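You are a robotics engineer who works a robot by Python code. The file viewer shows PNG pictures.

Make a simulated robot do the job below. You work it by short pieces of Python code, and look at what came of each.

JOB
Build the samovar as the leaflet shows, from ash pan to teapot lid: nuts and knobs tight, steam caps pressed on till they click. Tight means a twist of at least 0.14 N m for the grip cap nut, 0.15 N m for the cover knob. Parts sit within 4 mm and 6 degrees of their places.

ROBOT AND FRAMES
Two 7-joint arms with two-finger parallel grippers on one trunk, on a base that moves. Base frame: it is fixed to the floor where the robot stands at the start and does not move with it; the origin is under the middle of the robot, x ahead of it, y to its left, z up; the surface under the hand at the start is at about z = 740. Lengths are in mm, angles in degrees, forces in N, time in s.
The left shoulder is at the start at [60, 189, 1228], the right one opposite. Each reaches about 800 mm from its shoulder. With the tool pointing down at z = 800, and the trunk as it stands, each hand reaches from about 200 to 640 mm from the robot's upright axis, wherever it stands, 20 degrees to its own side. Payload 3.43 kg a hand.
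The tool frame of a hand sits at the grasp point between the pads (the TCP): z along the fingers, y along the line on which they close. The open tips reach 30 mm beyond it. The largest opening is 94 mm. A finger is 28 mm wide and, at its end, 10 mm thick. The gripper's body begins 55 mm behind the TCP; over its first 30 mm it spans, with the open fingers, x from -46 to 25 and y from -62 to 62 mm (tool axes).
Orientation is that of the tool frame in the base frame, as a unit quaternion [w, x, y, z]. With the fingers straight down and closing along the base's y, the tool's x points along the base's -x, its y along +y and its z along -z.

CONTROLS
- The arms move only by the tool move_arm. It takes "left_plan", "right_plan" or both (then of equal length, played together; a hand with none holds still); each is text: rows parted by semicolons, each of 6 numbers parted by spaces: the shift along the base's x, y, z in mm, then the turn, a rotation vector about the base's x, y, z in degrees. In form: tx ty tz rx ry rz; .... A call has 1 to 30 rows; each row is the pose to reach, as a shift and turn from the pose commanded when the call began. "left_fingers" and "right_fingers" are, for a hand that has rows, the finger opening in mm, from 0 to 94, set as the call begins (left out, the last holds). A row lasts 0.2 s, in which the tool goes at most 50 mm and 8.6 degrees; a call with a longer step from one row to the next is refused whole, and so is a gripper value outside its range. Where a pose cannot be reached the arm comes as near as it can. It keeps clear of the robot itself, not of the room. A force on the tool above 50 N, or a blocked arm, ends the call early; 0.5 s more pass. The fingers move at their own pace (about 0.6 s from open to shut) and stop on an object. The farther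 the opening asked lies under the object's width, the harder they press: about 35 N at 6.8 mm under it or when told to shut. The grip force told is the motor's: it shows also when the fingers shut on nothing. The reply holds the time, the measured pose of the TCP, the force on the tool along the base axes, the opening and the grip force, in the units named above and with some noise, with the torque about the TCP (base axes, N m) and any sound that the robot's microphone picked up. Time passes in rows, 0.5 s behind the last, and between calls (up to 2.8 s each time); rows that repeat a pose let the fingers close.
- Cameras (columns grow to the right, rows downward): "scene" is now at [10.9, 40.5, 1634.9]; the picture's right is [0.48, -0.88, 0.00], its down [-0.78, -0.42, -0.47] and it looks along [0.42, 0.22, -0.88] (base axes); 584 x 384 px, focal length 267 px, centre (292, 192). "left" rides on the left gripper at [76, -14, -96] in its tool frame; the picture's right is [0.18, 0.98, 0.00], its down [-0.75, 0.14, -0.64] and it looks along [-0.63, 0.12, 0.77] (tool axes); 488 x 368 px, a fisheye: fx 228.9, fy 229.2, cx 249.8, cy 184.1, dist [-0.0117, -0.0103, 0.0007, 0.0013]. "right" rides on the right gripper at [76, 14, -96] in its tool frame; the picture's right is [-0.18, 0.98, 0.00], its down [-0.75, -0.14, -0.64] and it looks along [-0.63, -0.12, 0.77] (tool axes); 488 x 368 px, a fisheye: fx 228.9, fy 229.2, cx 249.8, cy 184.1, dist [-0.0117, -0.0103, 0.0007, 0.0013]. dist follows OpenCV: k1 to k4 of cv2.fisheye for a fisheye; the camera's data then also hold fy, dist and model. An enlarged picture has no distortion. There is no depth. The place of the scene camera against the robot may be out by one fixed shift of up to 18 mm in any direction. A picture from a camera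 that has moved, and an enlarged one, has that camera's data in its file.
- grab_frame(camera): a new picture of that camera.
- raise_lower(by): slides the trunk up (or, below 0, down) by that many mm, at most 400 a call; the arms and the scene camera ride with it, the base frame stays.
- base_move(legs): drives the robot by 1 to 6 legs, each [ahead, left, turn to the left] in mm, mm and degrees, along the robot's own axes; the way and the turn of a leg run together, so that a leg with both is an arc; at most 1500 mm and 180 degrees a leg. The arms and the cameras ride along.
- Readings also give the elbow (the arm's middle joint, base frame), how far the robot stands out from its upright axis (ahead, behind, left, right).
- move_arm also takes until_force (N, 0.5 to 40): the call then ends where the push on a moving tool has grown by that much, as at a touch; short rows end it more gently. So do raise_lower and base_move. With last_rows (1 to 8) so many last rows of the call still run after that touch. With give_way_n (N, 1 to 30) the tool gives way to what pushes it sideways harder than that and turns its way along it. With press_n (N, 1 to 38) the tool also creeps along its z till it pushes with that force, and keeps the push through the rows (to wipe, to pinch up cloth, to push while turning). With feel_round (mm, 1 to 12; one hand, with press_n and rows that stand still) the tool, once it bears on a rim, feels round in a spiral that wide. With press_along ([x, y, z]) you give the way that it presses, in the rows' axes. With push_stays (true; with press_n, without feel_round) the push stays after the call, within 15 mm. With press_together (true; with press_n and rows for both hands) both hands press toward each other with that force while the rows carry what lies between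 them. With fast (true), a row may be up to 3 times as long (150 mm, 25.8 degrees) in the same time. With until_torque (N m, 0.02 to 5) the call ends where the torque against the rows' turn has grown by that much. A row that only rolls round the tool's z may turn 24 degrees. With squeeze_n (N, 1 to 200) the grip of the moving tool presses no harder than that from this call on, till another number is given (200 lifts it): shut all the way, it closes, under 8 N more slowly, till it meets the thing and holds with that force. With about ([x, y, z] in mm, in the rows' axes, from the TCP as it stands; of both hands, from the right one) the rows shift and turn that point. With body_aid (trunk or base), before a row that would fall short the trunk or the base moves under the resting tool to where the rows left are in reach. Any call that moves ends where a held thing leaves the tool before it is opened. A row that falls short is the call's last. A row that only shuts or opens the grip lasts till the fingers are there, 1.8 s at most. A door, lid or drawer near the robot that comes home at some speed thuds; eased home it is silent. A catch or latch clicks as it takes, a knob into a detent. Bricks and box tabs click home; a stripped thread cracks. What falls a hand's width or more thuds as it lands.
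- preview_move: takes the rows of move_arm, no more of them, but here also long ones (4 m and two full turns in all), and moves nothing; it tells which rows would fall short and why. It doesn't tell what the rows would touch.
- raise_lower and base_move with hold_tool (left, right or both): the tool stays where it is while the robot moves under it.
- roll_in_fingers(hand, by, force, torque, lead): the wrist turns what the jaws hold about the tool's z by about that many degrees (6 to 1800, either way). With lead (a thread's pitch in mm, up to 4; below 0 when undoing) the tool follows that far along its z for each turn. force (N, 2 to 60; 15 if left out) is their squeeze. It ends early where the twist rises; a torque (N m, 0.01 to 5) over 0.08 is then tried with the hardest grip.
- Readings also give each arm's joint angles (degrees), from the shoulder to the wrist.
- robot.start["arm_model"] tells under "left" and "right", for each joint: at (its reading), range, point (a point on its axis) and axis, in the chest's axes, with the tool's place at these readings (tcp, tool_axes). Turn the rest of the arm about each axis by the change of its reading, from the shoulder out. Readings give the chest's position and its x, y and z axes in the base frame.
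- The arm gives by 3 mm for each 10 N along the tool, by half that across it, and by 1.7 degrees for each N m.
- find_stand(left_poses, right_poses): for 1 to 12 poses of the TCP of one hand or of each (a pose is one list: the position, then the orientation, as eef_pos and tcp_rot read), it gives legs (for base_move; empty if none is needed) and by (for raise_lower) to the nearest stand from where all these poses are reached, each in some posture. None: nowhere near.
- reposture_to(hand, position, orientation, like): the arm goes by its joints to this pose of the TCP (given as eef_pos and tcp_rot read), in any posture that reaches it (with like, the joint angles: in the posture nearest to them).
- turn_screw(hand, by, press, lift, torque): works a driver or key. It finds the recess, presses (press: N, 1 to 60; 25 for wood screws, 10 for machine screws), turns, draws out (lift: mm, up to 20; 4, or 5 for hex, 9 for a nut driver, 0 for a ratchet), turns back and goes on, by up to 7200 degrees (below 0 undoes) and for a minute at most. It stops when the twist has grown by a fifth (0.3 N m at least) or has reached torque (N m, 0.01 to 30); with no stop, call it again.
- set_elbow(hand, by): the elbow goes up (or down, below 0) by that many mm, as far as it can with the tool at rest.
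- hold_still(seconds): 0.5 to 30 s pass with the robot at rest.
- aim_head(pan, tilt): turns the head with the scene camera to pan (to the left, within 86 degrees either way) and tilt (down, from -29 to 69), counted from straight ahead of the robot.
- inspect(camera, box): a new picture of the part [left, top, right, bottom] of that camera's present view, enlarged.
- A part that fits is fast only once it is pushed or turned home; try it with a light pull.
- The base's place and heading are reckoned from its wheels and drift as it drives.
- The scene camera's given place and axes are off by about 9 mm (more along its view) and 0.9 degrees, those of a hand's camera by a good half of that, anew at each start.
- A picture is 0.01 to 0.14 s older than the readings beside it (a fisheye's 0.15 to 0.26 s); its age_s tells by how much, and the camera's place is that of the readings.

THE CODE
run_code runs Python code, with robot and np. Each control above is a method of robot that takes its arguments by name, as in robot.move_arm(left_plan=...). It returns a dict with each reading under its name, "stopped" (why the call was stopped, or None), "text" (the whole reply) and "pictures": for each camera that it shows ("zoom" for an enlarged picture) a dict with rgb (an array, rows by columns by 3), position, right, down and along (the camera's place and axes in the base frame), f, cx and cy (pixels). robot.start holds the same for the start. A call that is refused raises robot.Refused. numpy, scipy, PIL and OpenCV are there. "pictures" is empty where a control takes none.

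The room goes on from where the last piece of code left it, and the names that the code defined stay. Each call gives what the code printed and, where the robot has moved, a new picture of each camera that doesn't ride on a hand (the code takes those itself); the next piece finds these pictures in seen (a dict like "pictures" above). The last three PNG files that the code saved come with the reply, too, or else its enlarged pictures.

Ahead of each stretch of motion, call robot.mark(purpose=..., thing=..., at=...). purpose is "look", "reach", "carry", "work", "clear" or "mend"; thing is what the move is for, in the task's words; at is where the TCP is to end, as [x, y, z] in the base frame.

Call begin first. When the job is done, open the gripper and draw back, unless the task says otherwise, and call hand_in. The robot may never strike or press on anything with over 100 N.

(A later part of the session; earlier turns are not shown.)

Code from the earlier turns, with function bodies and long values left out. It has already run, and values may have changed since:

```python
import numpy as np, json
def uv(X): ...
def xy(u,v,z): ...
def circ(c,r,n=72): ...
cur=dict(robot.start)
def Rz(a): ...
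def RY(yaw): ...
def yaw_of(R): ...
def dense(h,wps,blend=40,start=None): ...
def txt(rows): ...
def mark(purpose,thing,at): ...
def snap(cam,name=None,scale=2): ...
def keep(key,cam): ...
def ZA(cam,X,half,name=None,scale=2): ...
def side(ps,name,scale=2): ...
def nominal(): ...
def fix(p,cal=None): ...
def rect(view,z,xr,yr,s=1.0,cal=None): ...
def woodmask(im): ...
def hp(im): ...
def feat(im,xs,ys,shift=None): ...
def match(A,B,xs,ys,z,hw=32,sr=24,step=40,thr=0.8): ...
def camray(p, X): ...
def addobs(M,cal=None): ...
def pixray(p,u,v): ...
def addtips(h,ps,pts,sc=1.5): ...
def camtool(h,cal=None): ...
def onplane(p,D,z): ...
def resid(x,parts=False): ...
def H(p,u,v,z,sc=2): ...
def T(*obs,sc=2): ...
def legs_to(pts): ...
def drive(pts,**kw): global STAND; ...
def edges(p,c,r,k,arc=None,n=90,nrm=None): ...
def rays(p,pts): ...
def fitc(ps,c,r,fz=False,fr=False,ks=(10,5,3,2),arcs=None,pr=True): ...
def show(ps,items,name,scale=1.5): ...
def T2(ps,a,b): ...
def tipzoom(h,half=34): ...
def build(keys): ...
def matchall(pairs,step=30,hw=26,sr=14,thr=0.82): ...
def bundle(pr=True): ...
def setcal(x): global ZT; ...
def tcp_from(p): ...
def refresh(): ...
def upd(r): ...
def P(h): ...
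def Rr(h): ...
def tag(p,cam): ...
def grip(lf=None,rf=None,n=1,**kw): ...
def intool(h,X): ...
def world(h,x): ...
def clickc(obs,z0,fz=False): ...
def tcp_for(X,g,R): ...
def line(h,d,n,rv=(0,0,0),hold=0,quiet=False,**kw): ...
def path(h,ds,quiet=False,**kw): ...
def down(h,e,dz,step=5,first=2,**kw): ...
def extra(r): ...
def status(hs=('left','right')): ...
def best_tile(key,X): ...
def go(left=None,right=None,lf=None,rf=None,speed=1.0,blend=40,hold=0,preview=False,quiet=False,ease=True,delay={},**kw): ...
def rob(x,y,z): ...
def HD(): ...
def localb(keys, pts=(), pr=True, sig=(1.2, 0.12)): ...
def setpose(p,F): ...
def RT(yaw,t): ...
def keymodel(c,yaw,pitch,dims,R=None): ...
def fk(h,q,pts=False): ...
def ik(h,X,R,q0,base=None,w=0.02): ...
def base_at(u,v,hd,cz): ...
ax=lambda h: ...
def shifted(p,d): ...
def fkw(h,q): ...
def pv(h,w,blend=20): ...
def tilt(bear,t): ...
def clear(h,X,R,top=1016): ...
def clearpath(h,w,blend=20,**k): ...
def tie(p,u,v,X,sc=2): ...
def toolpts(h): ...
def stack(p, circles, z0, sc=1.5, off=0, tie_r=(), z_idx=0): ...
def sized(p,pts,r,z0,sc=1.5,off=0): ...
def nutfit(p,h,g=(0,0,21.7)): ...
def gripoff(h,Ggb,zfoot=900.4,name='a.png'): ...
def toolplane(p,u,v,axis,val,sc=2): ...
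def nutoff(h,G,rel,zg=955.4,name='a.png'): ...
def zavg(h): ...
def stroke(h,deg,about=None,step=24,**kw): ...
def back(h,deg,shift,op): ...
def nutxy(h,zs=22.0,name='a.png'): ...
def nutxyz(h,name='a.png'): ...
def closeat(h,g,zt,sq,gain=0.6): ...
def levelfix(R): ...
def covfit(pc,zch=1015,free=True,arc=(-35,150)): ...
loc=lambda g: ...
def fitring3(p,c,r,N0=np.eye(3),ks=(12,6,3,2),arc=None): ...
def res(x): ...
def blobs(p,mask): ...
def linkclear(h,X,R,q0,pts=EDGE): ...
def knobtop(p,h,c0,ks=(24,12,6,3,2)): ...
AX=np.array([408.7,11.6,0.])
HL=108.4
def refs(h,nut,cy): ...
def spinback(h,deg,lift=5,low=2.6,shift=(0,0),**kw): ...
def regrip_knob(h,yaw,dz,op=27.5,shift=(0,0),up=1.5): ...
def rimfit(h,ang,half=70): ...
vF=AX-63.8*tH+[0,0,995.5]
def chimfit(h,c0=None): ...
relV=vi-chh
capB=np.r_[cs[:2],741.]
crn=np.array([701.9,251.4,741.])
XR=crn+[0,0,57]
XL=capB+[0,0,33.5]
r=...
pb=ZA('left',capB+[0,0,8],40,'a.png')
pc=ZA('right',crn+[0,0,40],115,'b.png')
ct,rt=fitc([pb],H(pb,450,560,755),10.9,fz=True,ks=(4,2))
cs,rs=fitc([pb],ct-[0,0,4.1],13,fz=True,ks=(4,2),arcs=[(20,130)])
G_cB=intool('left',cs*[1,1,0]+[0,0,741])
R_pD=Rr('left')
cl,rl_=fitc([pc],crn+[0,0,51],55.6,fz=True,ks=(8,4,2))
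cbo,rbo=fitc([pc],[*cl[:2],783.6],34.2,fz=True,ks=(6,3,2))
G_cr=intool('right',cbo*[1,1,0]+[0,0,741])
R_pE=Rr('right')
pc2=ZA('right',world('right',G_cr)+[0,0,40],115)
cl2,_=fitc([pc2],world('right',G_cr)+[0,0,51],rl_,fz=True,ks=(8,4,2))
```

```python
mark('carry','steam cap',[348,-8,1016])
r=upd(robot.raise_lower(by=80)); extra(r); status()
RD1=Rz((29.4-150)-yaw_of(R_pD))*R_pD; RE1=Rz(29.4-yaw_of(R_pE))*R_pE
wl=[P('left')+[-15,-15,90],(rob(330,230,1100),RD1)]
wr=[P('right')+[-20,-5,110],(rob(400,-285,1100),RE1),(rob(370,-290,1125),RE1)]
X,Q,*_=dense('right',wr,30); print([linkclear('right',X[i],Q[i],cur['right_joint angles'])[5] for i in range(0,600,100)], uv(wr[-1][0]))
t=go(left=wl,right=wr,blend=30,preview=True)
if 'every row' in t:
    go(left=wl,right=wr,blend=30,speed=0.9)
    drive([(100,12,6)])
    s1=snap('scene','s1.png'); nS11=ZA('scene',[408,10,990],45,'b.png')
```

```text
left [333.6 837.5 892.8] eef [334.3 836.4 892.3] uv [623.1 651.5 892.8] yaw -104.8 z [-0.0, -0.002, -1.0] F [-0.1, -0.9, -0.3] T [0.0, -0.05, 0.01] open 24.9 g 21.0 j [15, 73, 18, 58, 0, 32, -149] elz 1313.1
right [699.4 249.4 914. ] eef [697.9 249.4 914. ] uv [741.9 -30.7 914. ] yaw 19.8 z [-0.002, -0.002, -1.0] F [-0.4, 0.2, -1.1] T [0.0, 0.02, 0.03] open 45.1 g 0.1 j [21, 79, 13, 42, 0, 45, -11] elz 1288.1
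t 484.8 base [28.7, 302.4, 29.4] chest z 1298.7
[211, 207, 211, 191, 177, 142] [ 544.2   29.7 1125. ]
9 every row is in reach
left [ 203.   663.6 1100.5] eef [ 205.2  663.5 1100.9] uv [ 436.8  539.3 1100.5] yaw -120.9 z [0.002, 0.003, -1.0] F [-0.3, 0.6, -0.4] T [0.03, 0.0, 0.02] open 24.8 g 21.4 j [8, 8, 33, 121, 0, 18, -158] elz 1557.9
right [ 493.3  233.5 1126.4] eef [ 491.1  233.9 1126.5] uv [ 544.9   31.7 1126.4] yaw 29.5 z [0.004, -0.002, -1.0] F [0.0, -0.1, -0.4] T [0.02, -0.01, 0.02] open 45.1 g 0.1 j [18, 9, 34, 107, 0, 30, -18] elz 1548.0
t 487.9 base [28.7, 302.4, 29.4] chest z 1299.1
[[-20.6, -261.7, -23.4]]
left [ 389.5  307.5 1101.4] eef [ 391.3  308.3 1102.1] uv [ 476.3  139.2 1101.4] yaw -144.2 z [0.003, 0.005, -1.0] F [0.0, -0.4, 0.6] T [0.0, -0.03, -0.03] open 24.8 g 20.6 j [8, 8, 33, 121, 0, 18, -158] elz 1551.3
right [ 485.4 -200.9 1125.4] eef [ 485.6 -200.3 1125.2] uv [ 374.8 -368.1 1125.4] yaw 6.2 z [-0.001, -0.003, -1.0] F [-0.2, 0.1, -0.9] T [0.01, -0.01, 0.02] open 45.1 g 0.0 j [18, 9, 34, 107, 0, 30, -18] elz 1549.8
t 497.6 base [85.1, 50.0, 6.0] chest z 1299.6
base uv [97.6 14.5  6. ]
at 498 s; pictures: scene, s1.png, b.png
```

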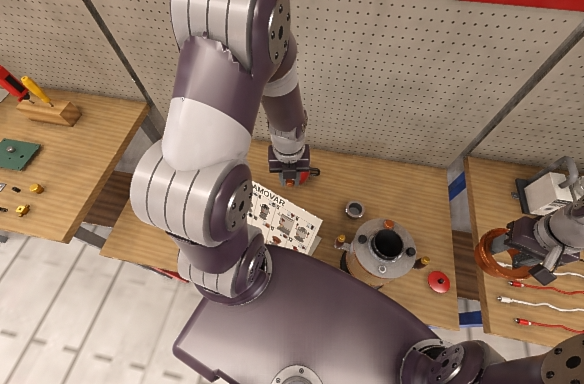

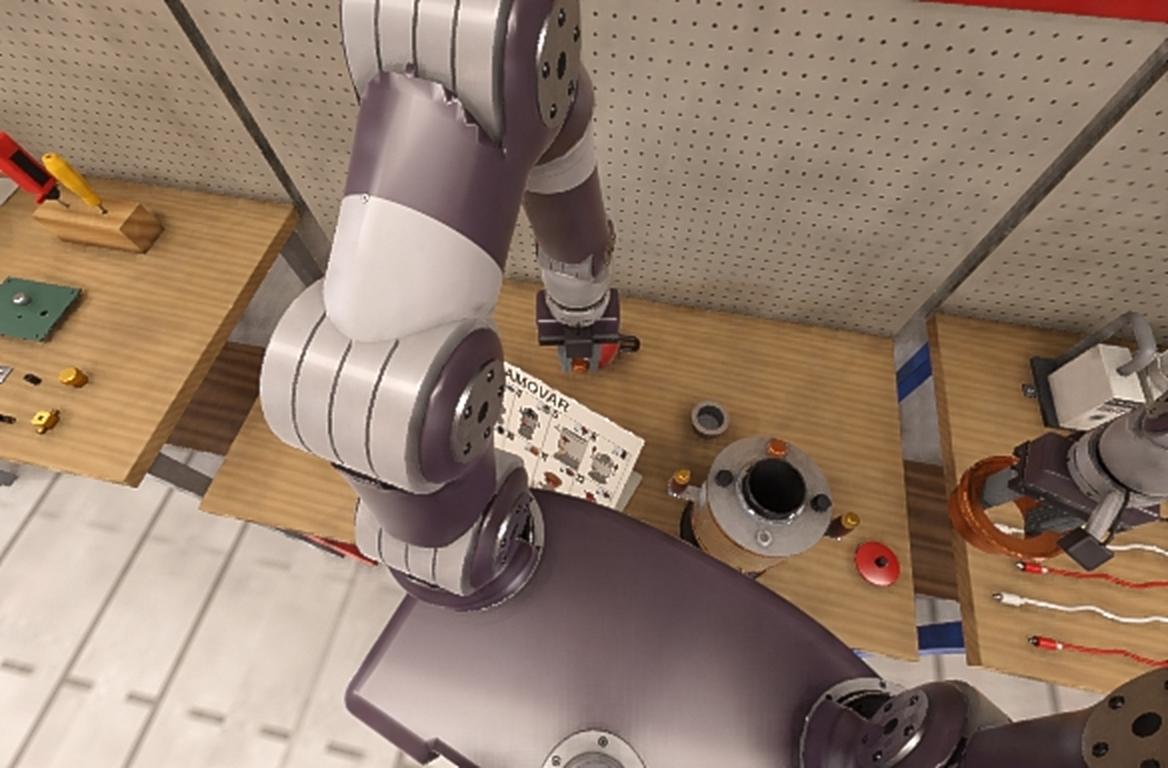

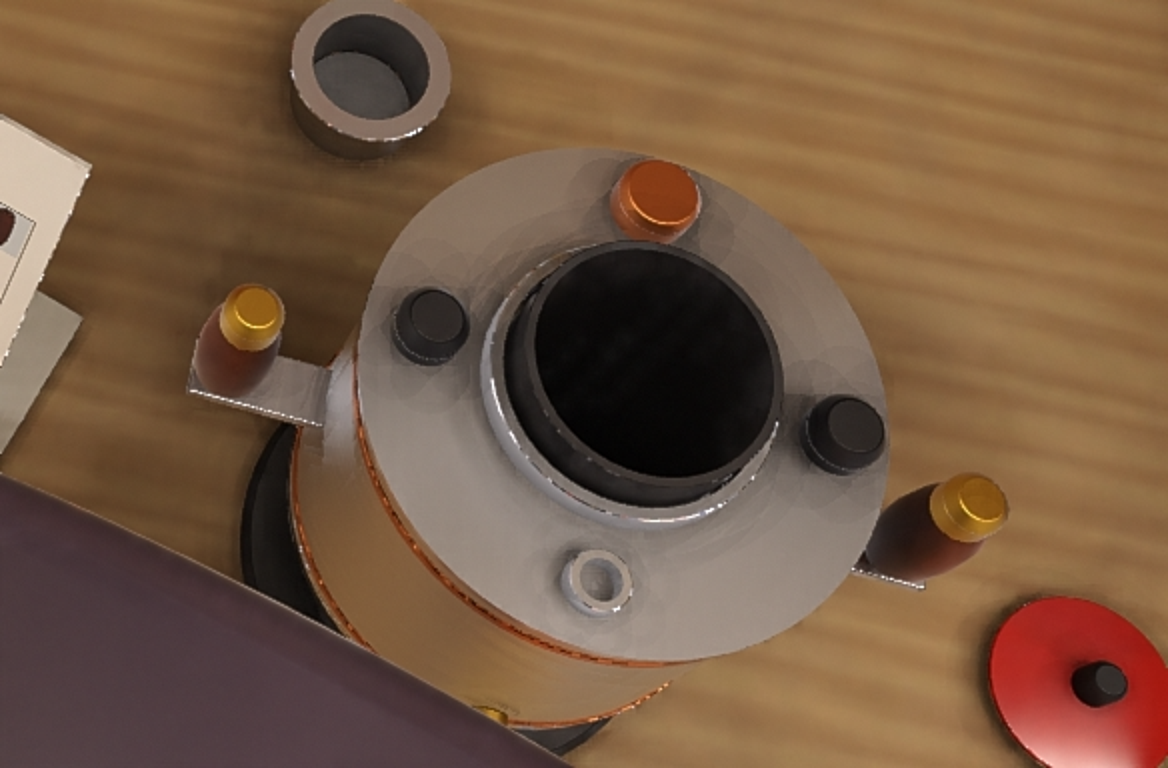

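```python
import inspect as _i
print(P('left'),P('right'))
```

```text
[ 389.5  307.5 1101.4] [ 485.4 -200.9 1125.4]
at 498 s; pictures: none, as the robot has not moved
```

```python
sA=snap('scene','sA.png'); lA=snap('left','lA.png'); 
zA=ZA('scene',AX+[0,0,990],45,'zA.png')
print(np.round(H(zA,655,363,1015),1))
print(AX,HL,vF)
print(sA['position'])
```

```text
[ 408.6   11.9 1015. ]
[408.7  11.6   0. ] 108.4 [348.2  -8.5 995.5]
[  93.2   88.5 1706.2]
at 502 s; pictures: sA.png, lA.png, zA.png
```

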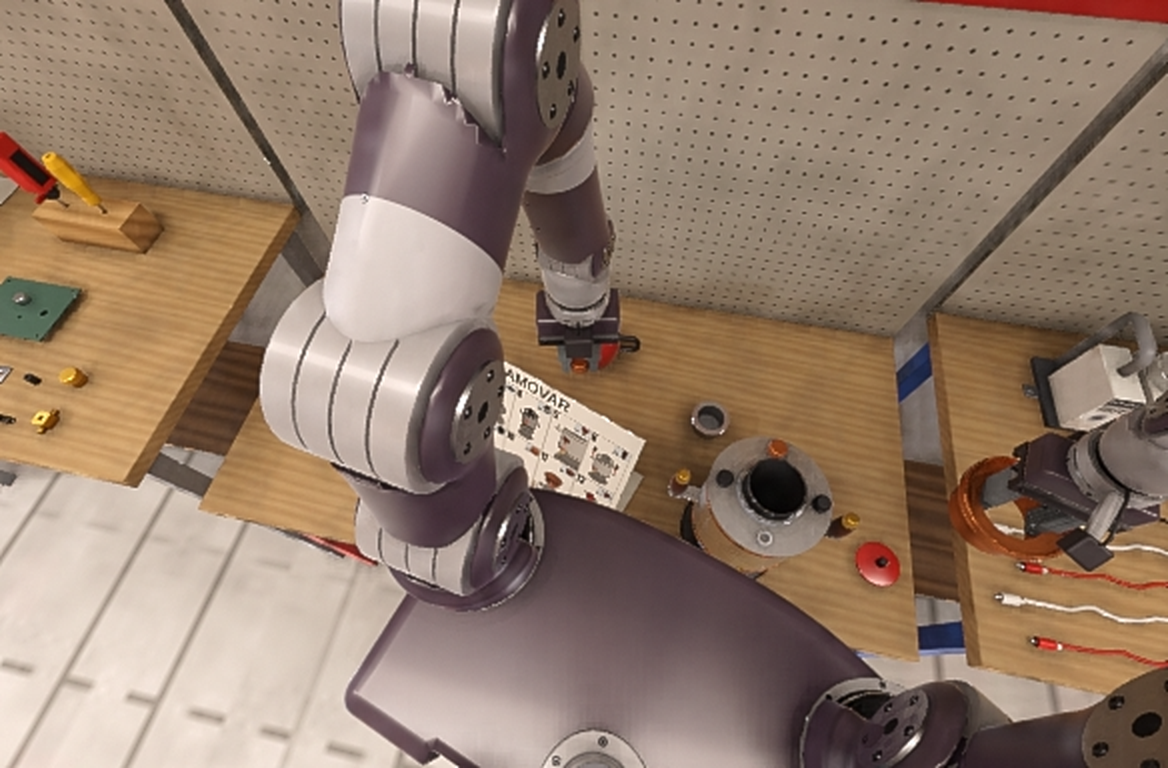

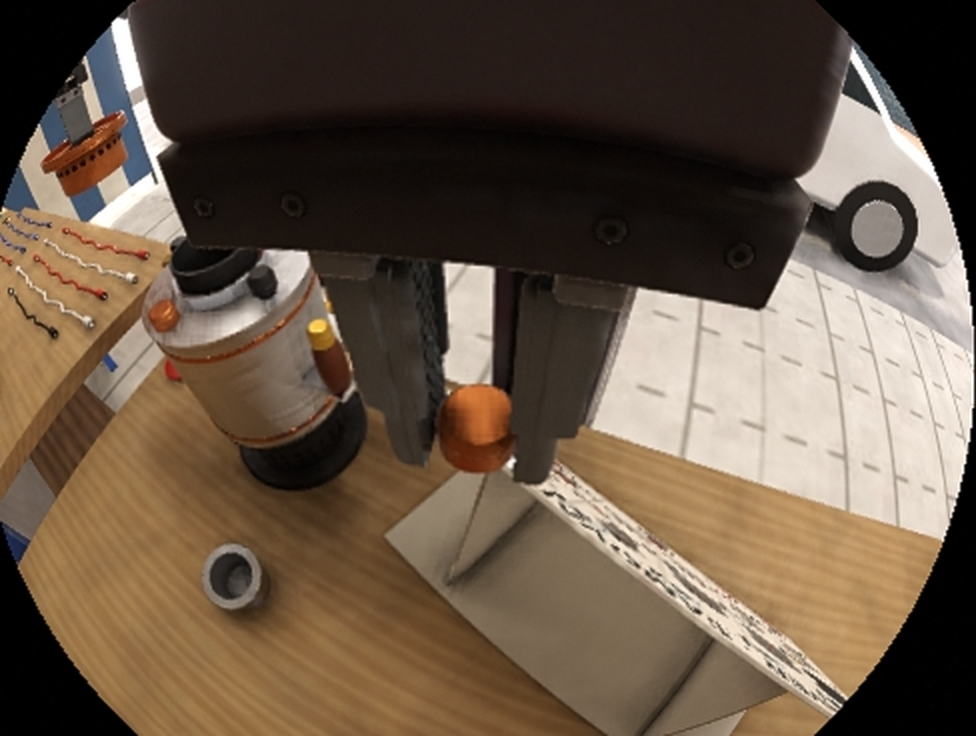

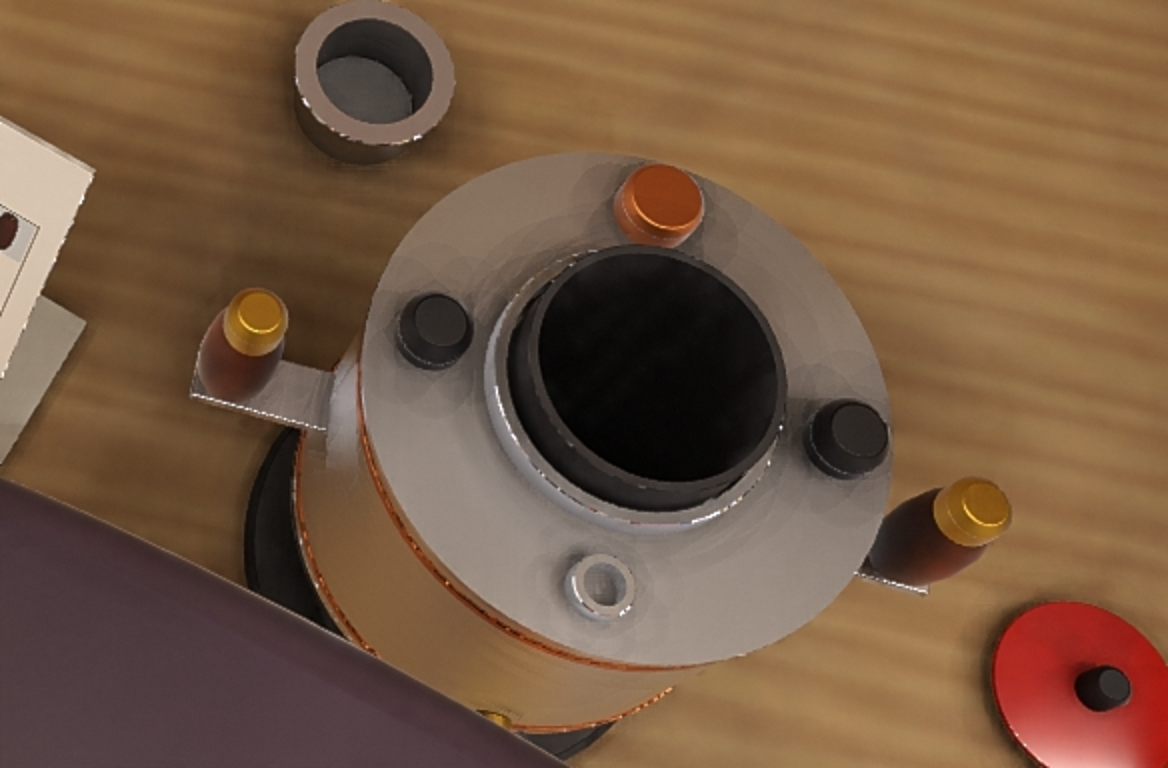

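```python
c,_=fitc([zA],[408.6,11.9,1015],38.8,fz=True,fr=True,ks=(6,3,2))
c2,_=fitc([zA],[408.6,11.9,983],82.7,fz=True,fr=True,ks=(6,3,2))
v=H(zA,603,582,992.3); print('vent',v)
v2,_=fitc([zA],v,6.35,fz=True,fr=True,ks=(4,2))
nl=H(zA,258,312,971); nr=H(zA,981,506,971); kl=H(zA,436,317,1004.8); kr=H(zA,858,427,1004.8); cb=H(zA,665,197,1000)
print(nl,nr,kl,kr,cb)
ang=lambda a,b: np.degrees(np.arctan2(*(a-b)[[1,0]]))
print(ang(nl,nr),ang(kl,kr),ang(cb,v2),np.linalg.norm((v2-c)[:2]),(nl+nr)/2,(kl+kr)/2)
show([zA],[circ(c,38.8,60),circ(c2,82.7,90),circ(v2,6.35,24)],'o.png',2)
print(G_cB,yaw_of(R_pD),yaw_of(Rr('left')), cur['left'] if 'left' in cur else cur.keys())
```

```text
circle [408.22, 11.1, 1015.0] r 38.80 n 87 inl 0.77 med 0.15
circle [408.17, 11.35, 983.0] r 82.70 n 87 inl 0.89 med 0.15
vent [347.8  -6.9 992.3]
circle [347.53, -7.71, 992.3] r 6.35 n 90 inl 1.00 med 0.07
[371.2 121.3 971. ] [443.5 -97.6 971. ] [ 388.4   73.3 1004.8] [ 429.5  -48.9 1004.8] [ 467.8   30.9 1000. ]
108.27382899326865 108.56898187328883 17.810202156599942 63.53892588848444 [407.4  11.9 971. ] [ 408.9   12.2 1004.8]
[-0.2 -0.2 31.4] -104.75268503233667 -144.22703033941832 dict_keys(['stopped', 'text', 'clock', 'left_eef_pos', 'left_tcp_rot', 'left_contact_force', 'left_wrist_torque', 'left_opening', 'left_gripper_force', 'left_joint angles', 'left_elbow', 'right_eef_pos', 'right_tcp_rot', 'right_contact_force', 'right_wrist_torque', 'right_opening', 'right_gripper_force', 'right_joint angles', 'right_elbow', 'trunk travel left (down, up)', 'robot x, y, heading', 'stands out', 'chest position', 'chest axes', 'head pan, tilt', 'pictures', 'arm_model', "left joints allow a turn about the tool's z of", "right joints allow a turn about the tool's z of", 'left_mean force', 'right_mean force', 'stopped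 in row 10 (right hand)', 'stopped in row 4 (left hand)', 'stopped in row 11 (left hand)', 'stopped in row 8 (right hand)', 'stopped in row 10 (left hand)', 'stopped in row 3 (right hand)', 'stopped in row 5 (right hand)', 'stopped in row 2 (right hand)', 'stopped in row 13 (right hand)', 'stopped in row 16 (left hand)', 'stopped in row 6 (right hand)', 'fingers rolled', 'strokes', 'stopped in row 4 (right hand)', 'stopped in row 17 (right hand)', 'stopped in row 7 (right hand)', 'stopped in row 3 (left hand)', 'stopped in row 5 (left hand)', 'heard'])
at 502 s; pictures: o.png
```

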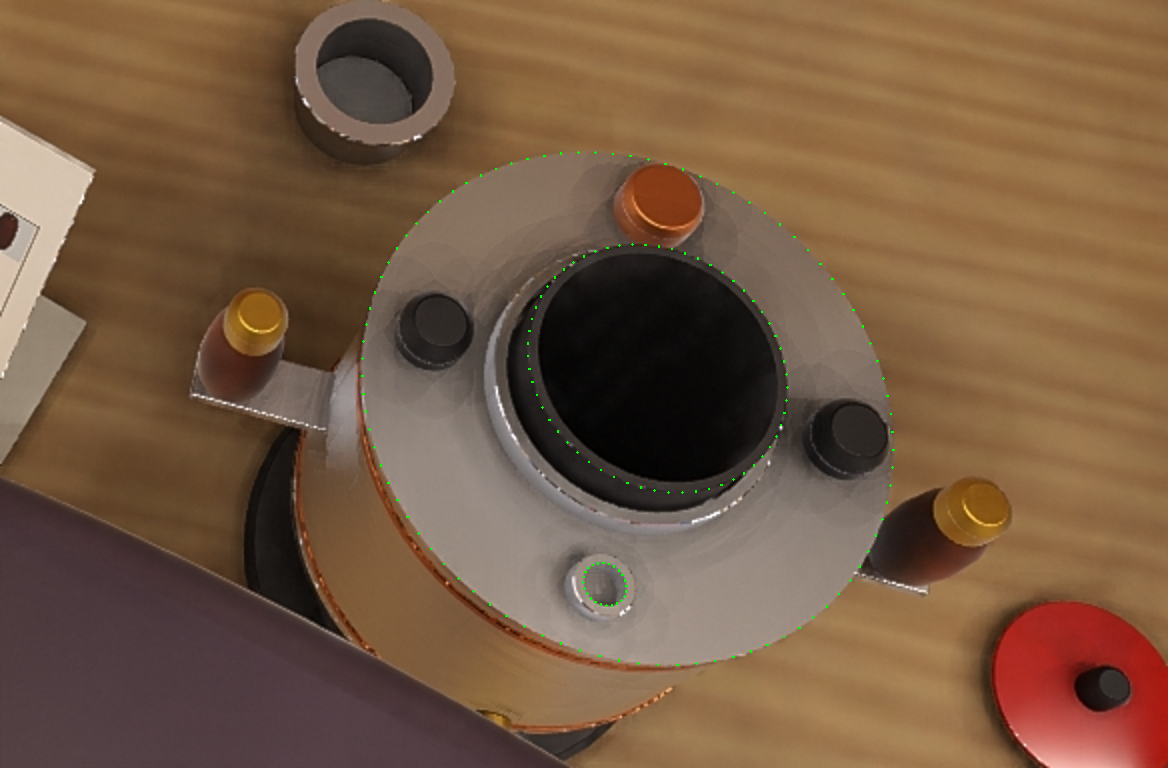

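```python
AX=np.array([408.2,11.2,0]); HL=108.4
vF=np.array([347.5,-7.7,992.3])
Rv=Rz(-161.6-yaw_of(R_pD))*R_pD
print(yaw_of(Rv),Rv.apply([0,0,1]),Rr('left').apply([0,0,1]))
Xh=tcp_for(vF+[0,0,20],G_cB,Rv); print(Xh)
wp=[(np.array([352,40,1095.]),Rz(-159-yaw_of(R_pD))*R_pD),(Xh+[0,0,25],Rv),(Xh,Rv)]
go(left=wp,preview=True,blend=30)
q0=np.array(cur['left_joint angles']); print(q0)
for X,R in wp: print(linkclear('left',X,R,q0))
print([ (j['range']) for j in cur['arm_model']['left']['joints']] if 'joints' in cur['arm_model']['left'] else cur['arm_model']['left'])
```

```text
-161.6 [-0.  0. -1.] [ 0.  0. -1.]
[ 347.8   -7.8 1043.7]
9 every row is in reach
[   7.9    8.3   32.9  120.6   -0.2   17.8 -157.9]
([-48, 14, 31, 114, 0, 21, -118], np.float64(0.0), 'link', 260, 'tool', 122, [[256, 124, 1541], [352, 40, 1300]])
([-54, 22, 31, 106, 0, 21, -114], np.float64(0.0), 'link', 271, 'tool', 159, [[263, 87, 1515], [348, -8, 1274]])
([-54, 26, 32, 105, 0, 17, -114], np.float64(0.0), 'link', 255, 'tool', 154, [[273, 76, 1497], [348, -8, 1249]])
{'at': [71.57, 15.53, 25.14, 104.14, -0.02, 35.15, -71.56], 'range': [[-129.0, 129.0], [-18.0, 155.0], [-26.0, 95.0], [2.0, 147.0], [-164.0, 164.0], [-115.0, 55.0], [-172.0, 172.0]], 'point': [[59.2, 186.9, -99.2], [59.1, 186.7, 0.8], [72.5, 226.8, 153.8], [113.4, 349.8, 251.8], [138.2, 424.1, 201.2], [171.8, 524.9, 51.1], [171.8, 525.0, -18.9]], 'axis': [[-0.0007, -0.0017, 1.0], [-0.9487, 0.3161, -0.0001], [-0.9487, 0.3161, -0.0001], [-0.9487, 0.3161, -0.0001], [-0.1827, -0.548, 0.8163], [-0.9486, 0.3164, 0.0001], [-0.0006, -0.0022, 1.0]], 'slides': [False, False, False, False, False, False, False], 'tcp': [171.9, 525.3, -153.9], 'tool_axes': [[-1.0, 0.0, -0.0006], [0.0, 1.0, 0.0022], [0.0006, 0.0022, -1.0]]}
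at 504 s; pictures: scene
```

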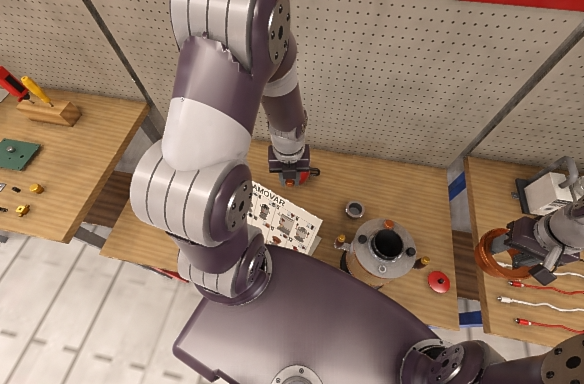

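```python
mark('carry','front steam cap',Xh)
go(left=wp,blend=30,speed=0.8)
cC,pw=chimfit('left')
pv=ZA('left',vF+[0,0,12],45,'pv.png')
show([pw],[circ(cC,38.8,60),circ(vF+cC-AX-[0,0,1015],6.35,24),circ(world('left',G_cB),13,30)],'o.png',2)
print(world('left',G_cB))
```

```text
left [ 345.    -9.4 1041.9] eef [ 347.4   -8.5 1043.6] uv [ 316.4 -138.  1041.9] yaw -161.3 z [-0.004, -0.002, -1.0] F [-0.3, -0.8, 0.2] T [0.01, 0.06, 0.0] open 24.8 g 20.7 j [-55, 25, 33, 104, 1, 17, -113] elz 1496.5
t 506.3 base [85.1, 50.1, 6.1] chest z 1298.6
chimney [ 406.2    9.8 1014.3] 113
[ 344.7   -9.4 1010.5]
at 508 s; pictures: scene, pv.png, o.png
```

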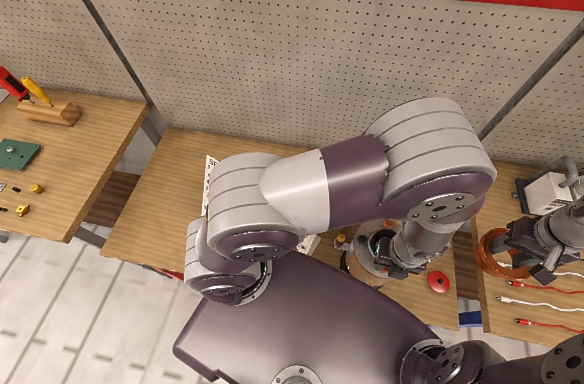

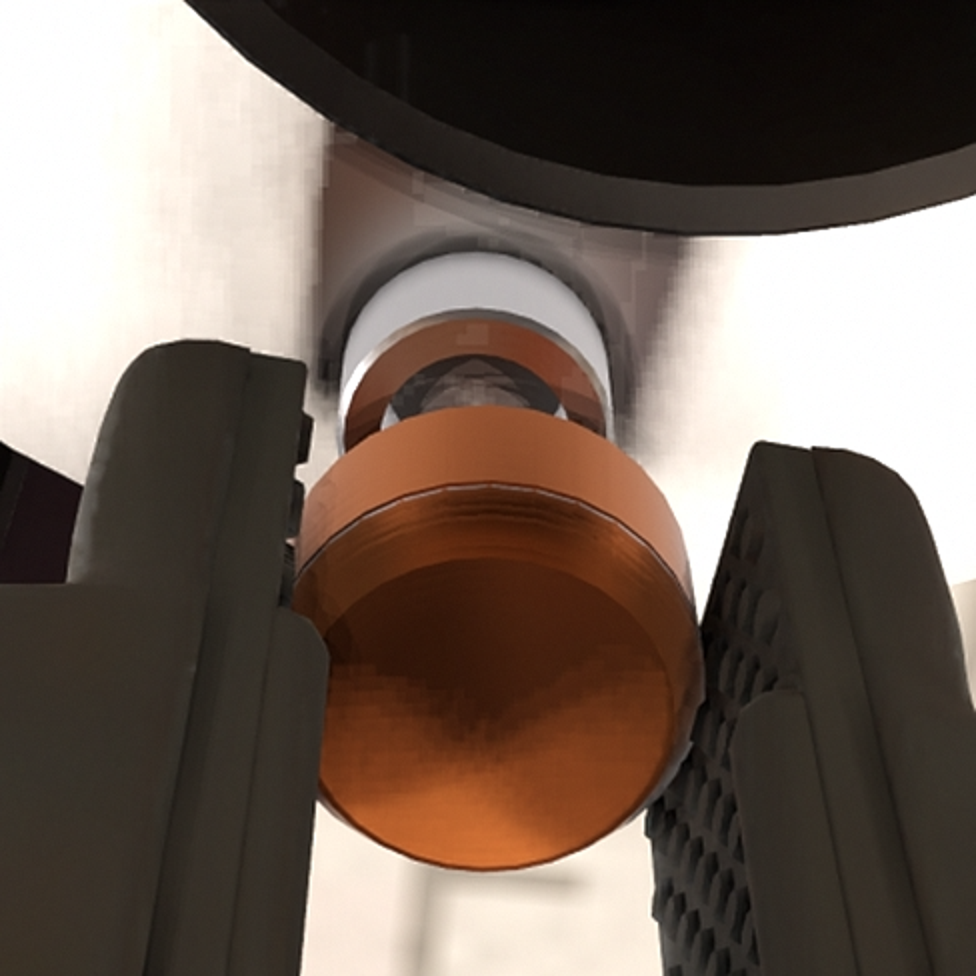

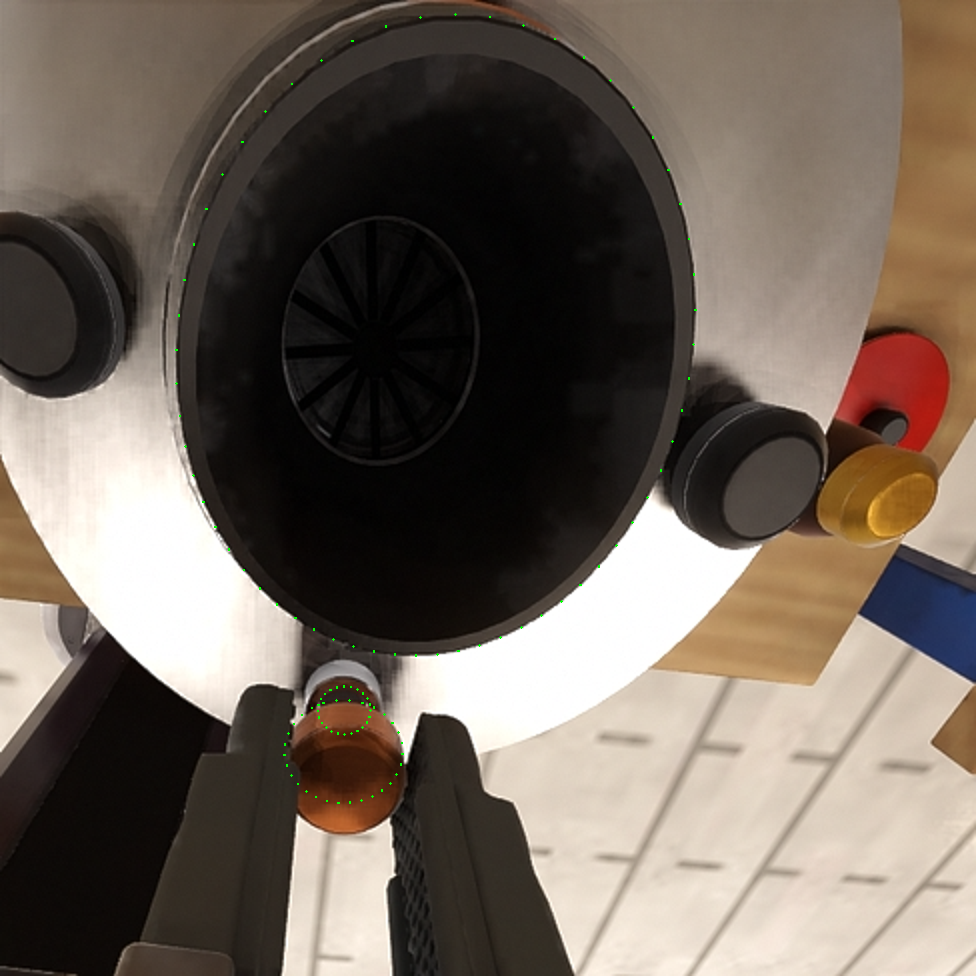

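```python
v0=vF+cC-AX-[0,0,1015]
vb,_=fitc([pv],v0,6.35,fz=True,fr=True,ks=(8,4,2),arcs=[(18-75,18+75)])
vo,ro=fitc([pv],vb,9.4,fz=True,fr=False,ks=(4,2),arcs=[(18-80,18+80)])
cb=world('left',G_cB)
cb1,_=fitc([pv],cb,13,fz=True,fr=True,ks=(10,4,2),arcs=[(18-60,18+60)])
ct,_=fitc([pv],cb+[0,0,14],10.9,fz=True,fr=True,ks=(10,4,2),arcs=[(198-60,198+60)])
cm,_=fitc([pv],cb+[0,0,9.9],13,fz=True,fr=True,ks=(10,4,2),arcs=[(18-60,18+60)])
show([pv],[circ(vb,6.35,40),circ(vo,ro,40),circ(cb1,13,60),circ(ct,10.9,60),circ(cm,13,60)],'o.png',2)
print(vb-cC, relV)
```

```text
circle [345.18, -8.41, 991.64] r 6.35 n 85 inl 1.00 med 0.04
circle [345.9, -8.38, 991.64] r 8.88 n 83 inl 1.00 med 0.06
circle [344.56, -9.41, 1010.49] r 13.00 n 90 inl 1.00 med 0.04
circle [344.57, -9.45, 1024.49] r 10.90 n 87 inl 1.00 med 0.02
circle [344.89, -9.34, 1020.39] r 13.00 n 88 inl 1.00 med 0.07
[-61.  -18.2 -22.7] [ 61.1  18.8 -22.7]
at 508 s; pictures: o.png
```

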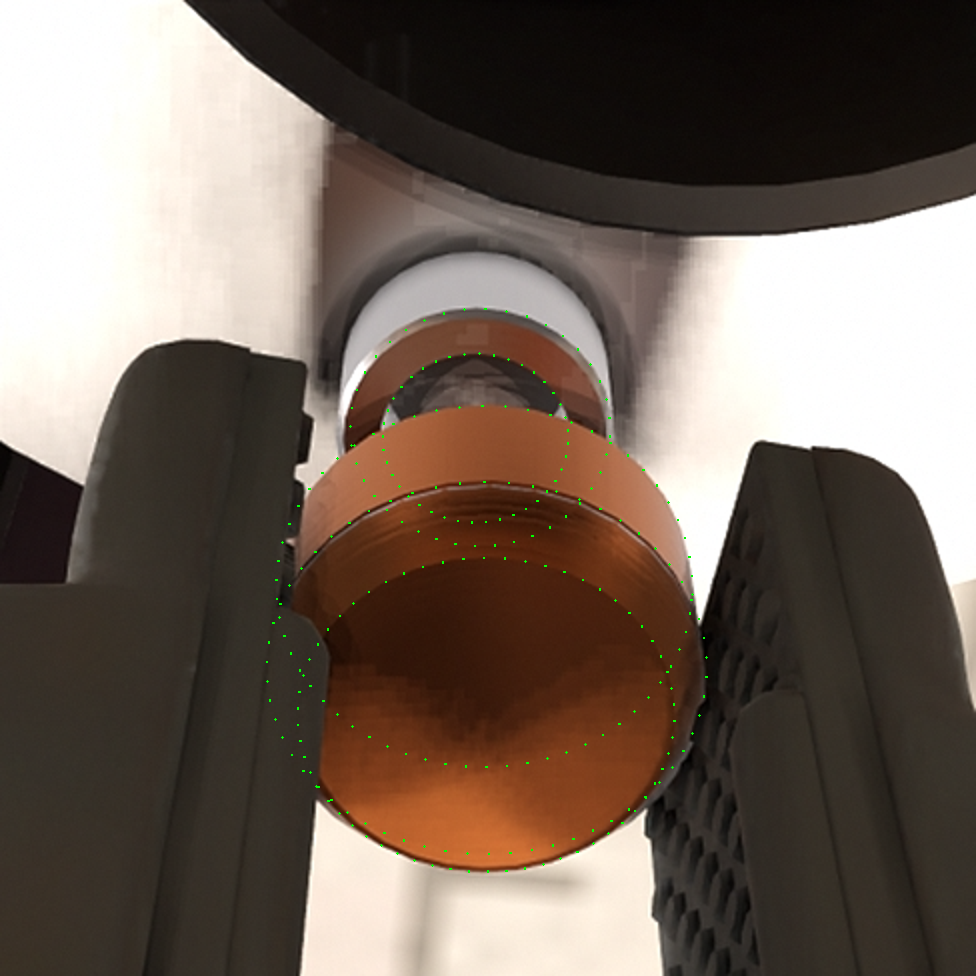

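```python
relF=vb-cC; G_cB=intool('left',np.array([344.6,-9.42,1010.49])); print(G_cB)
mark('carry','front steam cap',P('left')+[0.6,1,-28])
down('left',[0.6,1.0],15.5,step=5,first=2)
cC,pw=chimfit('left',cC)
pv=ZA('left',vF+[0,0,5],45)
ct,_=fitc([pv],world('left',G_cB)+[0,0,14],10.9,fz=True,fr=True,ks=(6,4,2),arcs=[(198-60,198+60)])
print('vent',cC+relF,'cap',world('left',G_cB),'e',cC+relF-world('left',G_cB))
show([pv],[circ(cC+relF,9.4,40),circ(cC+relF-[0,0,9],9.4,40),circ(world('left',G_cB),13,60),circ(ct,10.9,60)],'o.png',2)
```

```text
[-0.3 -0.2 31.4]
left [ 345.3   -5.2 1028. ] eef [ 348.3   -4.6 1027.9] uv [ 318.2 -134.2 1028. ] yaw -161.4 z [-0.003, -0.005, -1.0] F [0.1, -0.5, 0.8] T [0.0, -0.01, 0.0] open 24.8 g 21.2 j [-54, 27, 34, 103, 1, 15, -114] elz 1485.3
t 509.4 base [85.1, 50.1, 6.1] chest z 1298.6
chimney [ 405.8   11.6 1015.1] 114
circle [344.78, -5.35, 1010.56] r 10.90 n 87 inl 1.00 med 0.01
vent [344.8  -6.6 992.4] cap [344.9  -5.3 996.6] e [-0.1 -1.4 -4.2]
at 510 s; pictures: scene, o.png
```

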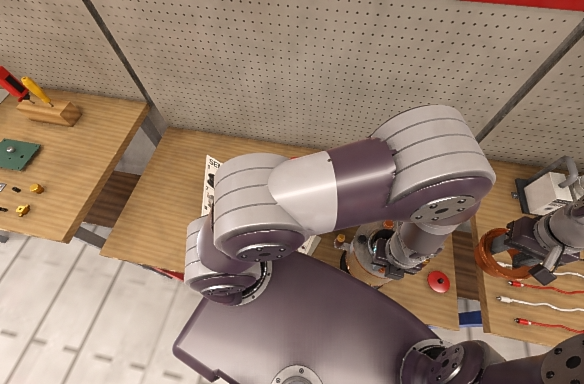

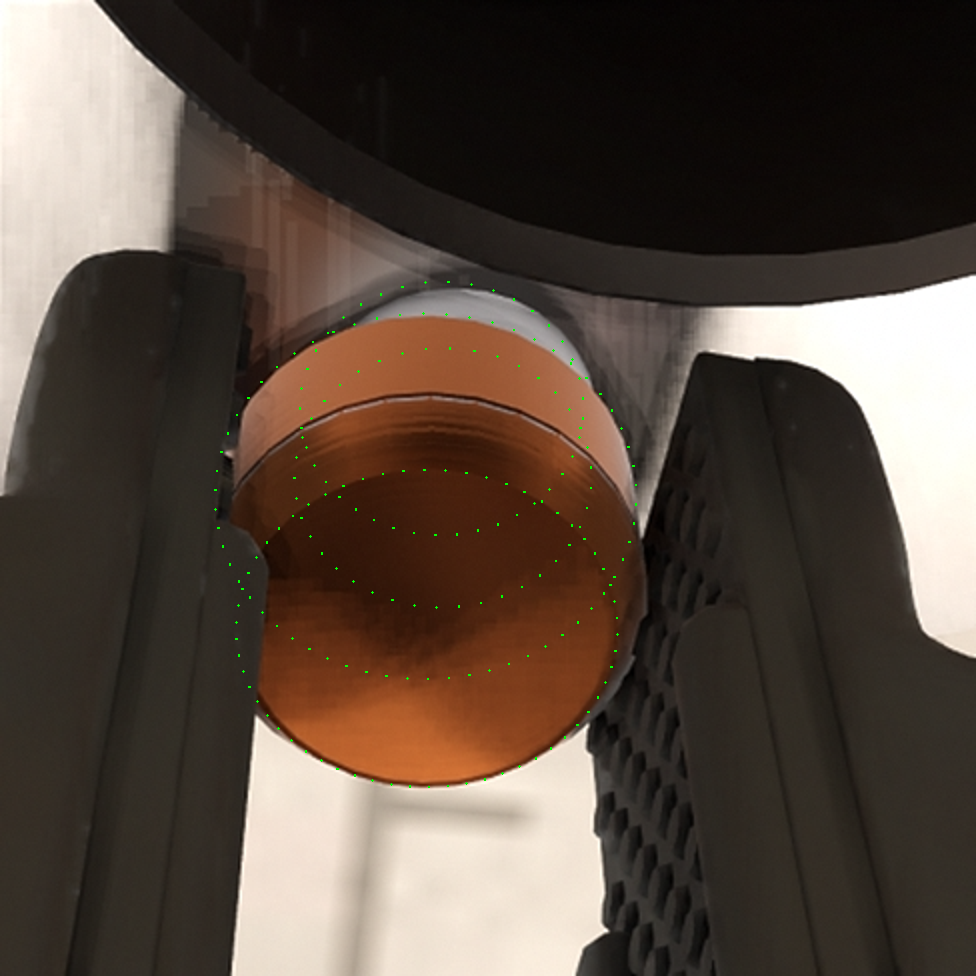

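```python
for z in (983.4,984,984.6):
    vb2,_=fitc([pv],np.r_[(cC+relF)[:2]+[0,-0.5],z],9.4,fz=True,fr=True,ks=(6,3,2),arcs=[(18-50,18+25)])
print(world('left',G_cB))
show([pv],[circ(vb2,9.4,60)],'o.png',2)
```

```text
circle [344.77, -7.57, 983.4] r 9.40 n 90 inl 1.00 med 0.00
circle [345.01, -7.4, 984.0] r 9.40 n 90 inl 1.00 med 0.00
circle [345.26, -7.23, 984.6] r 9.40 n 90 inl 1.00 med 0.00
[344.9  -5.3 996.6]
at 510 s; pictures: o.png
```

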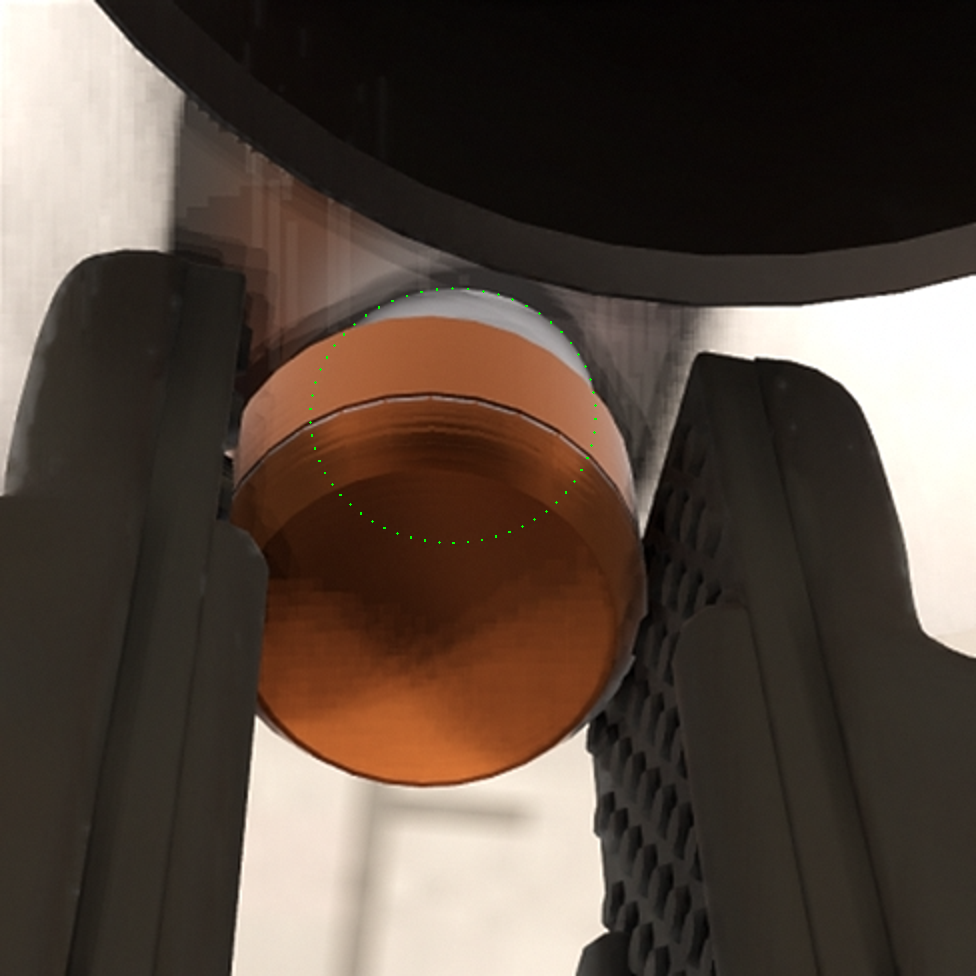

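```python
down('left',[0,-1.7],2,step=1,first=1)
def chkF():
    global cC,pv
    cC,pw=chimfit('left',cC)
    pv=ZA('left',vF+[0,0,5],45)
    cb=world('left',G_cB)
    vb2,_=fitc([pv],np.r_[(cC+relF)[:2]+[0,-0.5],cC[2]-31.5],9.4,fz=True,fr=True,ks=(6,3,2),arcs=[(18-35,18+25)])
    print('vent',cC+relF,vb2,'cap',cb,'e',cC+relF-cb)
    show([pv],[circ(vb2,9.4,40),circ(cb,13,60)],'o.png',2)
chkF()
```

```text
left [ 345.3   -7.  1025.9] eef [ 347.4   -7.4 1025.7] uv [ 317.5 -135.8 1025.9] yaw -161.4 z [-0.004, -0.002, -1.0] F [-1.1, 1.2, 2.2] T [0.02, 0.06, 0.02] open 24.8 g 21.5 j [-54, 28, 34, 103, 1, 15, -114] elz 1483.9
t 512.9 base [85.1, 50.1, 6.1] chest z 1298.7
chimney [ 406.    10.6 1014.3] 107
circle [344.55, -8.17, 982.8] r 9.40 n 90 inl 1.00 med 0.03
vent [345.   -7.6 991.6] [344.6  -8.2 982.8] cap [344.9  -7.  994.5] e [ 0.2 -0.7 -2.9]
at 514 s; pictures: scene, o.png
```

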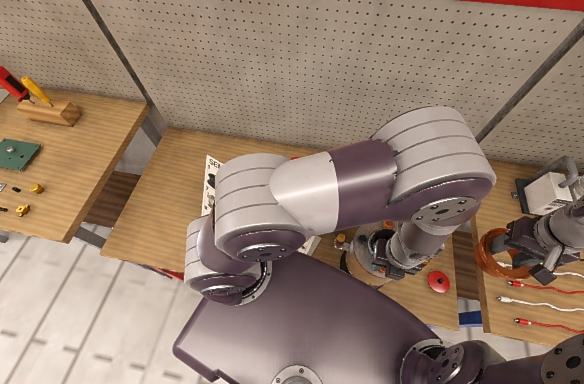

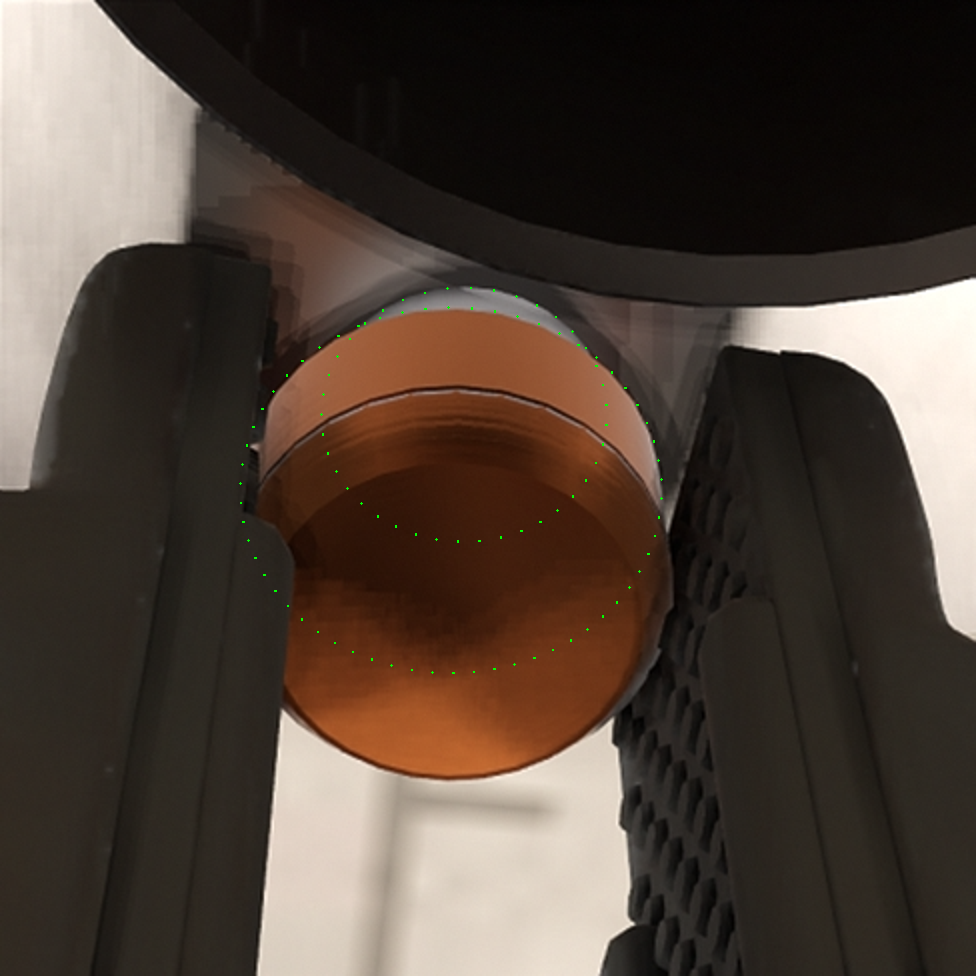

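```python
mark('work','front steam cap',P('left')+[0,-0.8,-12])
r=down('left',[0,-0.8],12,step=2,first=1,until_force=5,squeeze_n=34)
chkF()
```

```text
>> stopped in row 3 (left hand): the force on the tool changed by as much as was asked; the commanded pose now lies on the row's line, as far along as the tool got
left [ 345.4   -7.3 1025.7] eef [ 347.7   -7.8 1025.5] uv [ 317.5 -136.2 1025.7] yaw -161.4 z [-0.005, -0.002, -1.0] F [-0.8, -0.6, 0.1] T [0.01, 0.0, -0.02] open 24.7 g 33.8 j [-54, 28, 34, 103, 1, 15, -114] elz 1482.2
t 515.2 base [85.1, 50.1, 6.1] chest z 1298.6
chimney [ 406.7   10.3 1014.3] 109
circle [345.38, -7.92, 982.84] r 9.40 n 90 inl 1.00 med 0.03
vent [345.6  -7.9 991.6] [345.4  -7.9 982.8] cap [345.   -7.3 994.3] e [ 0.7 -0.6 -2.6]
at 516 s; pictures: scene, o.png
```

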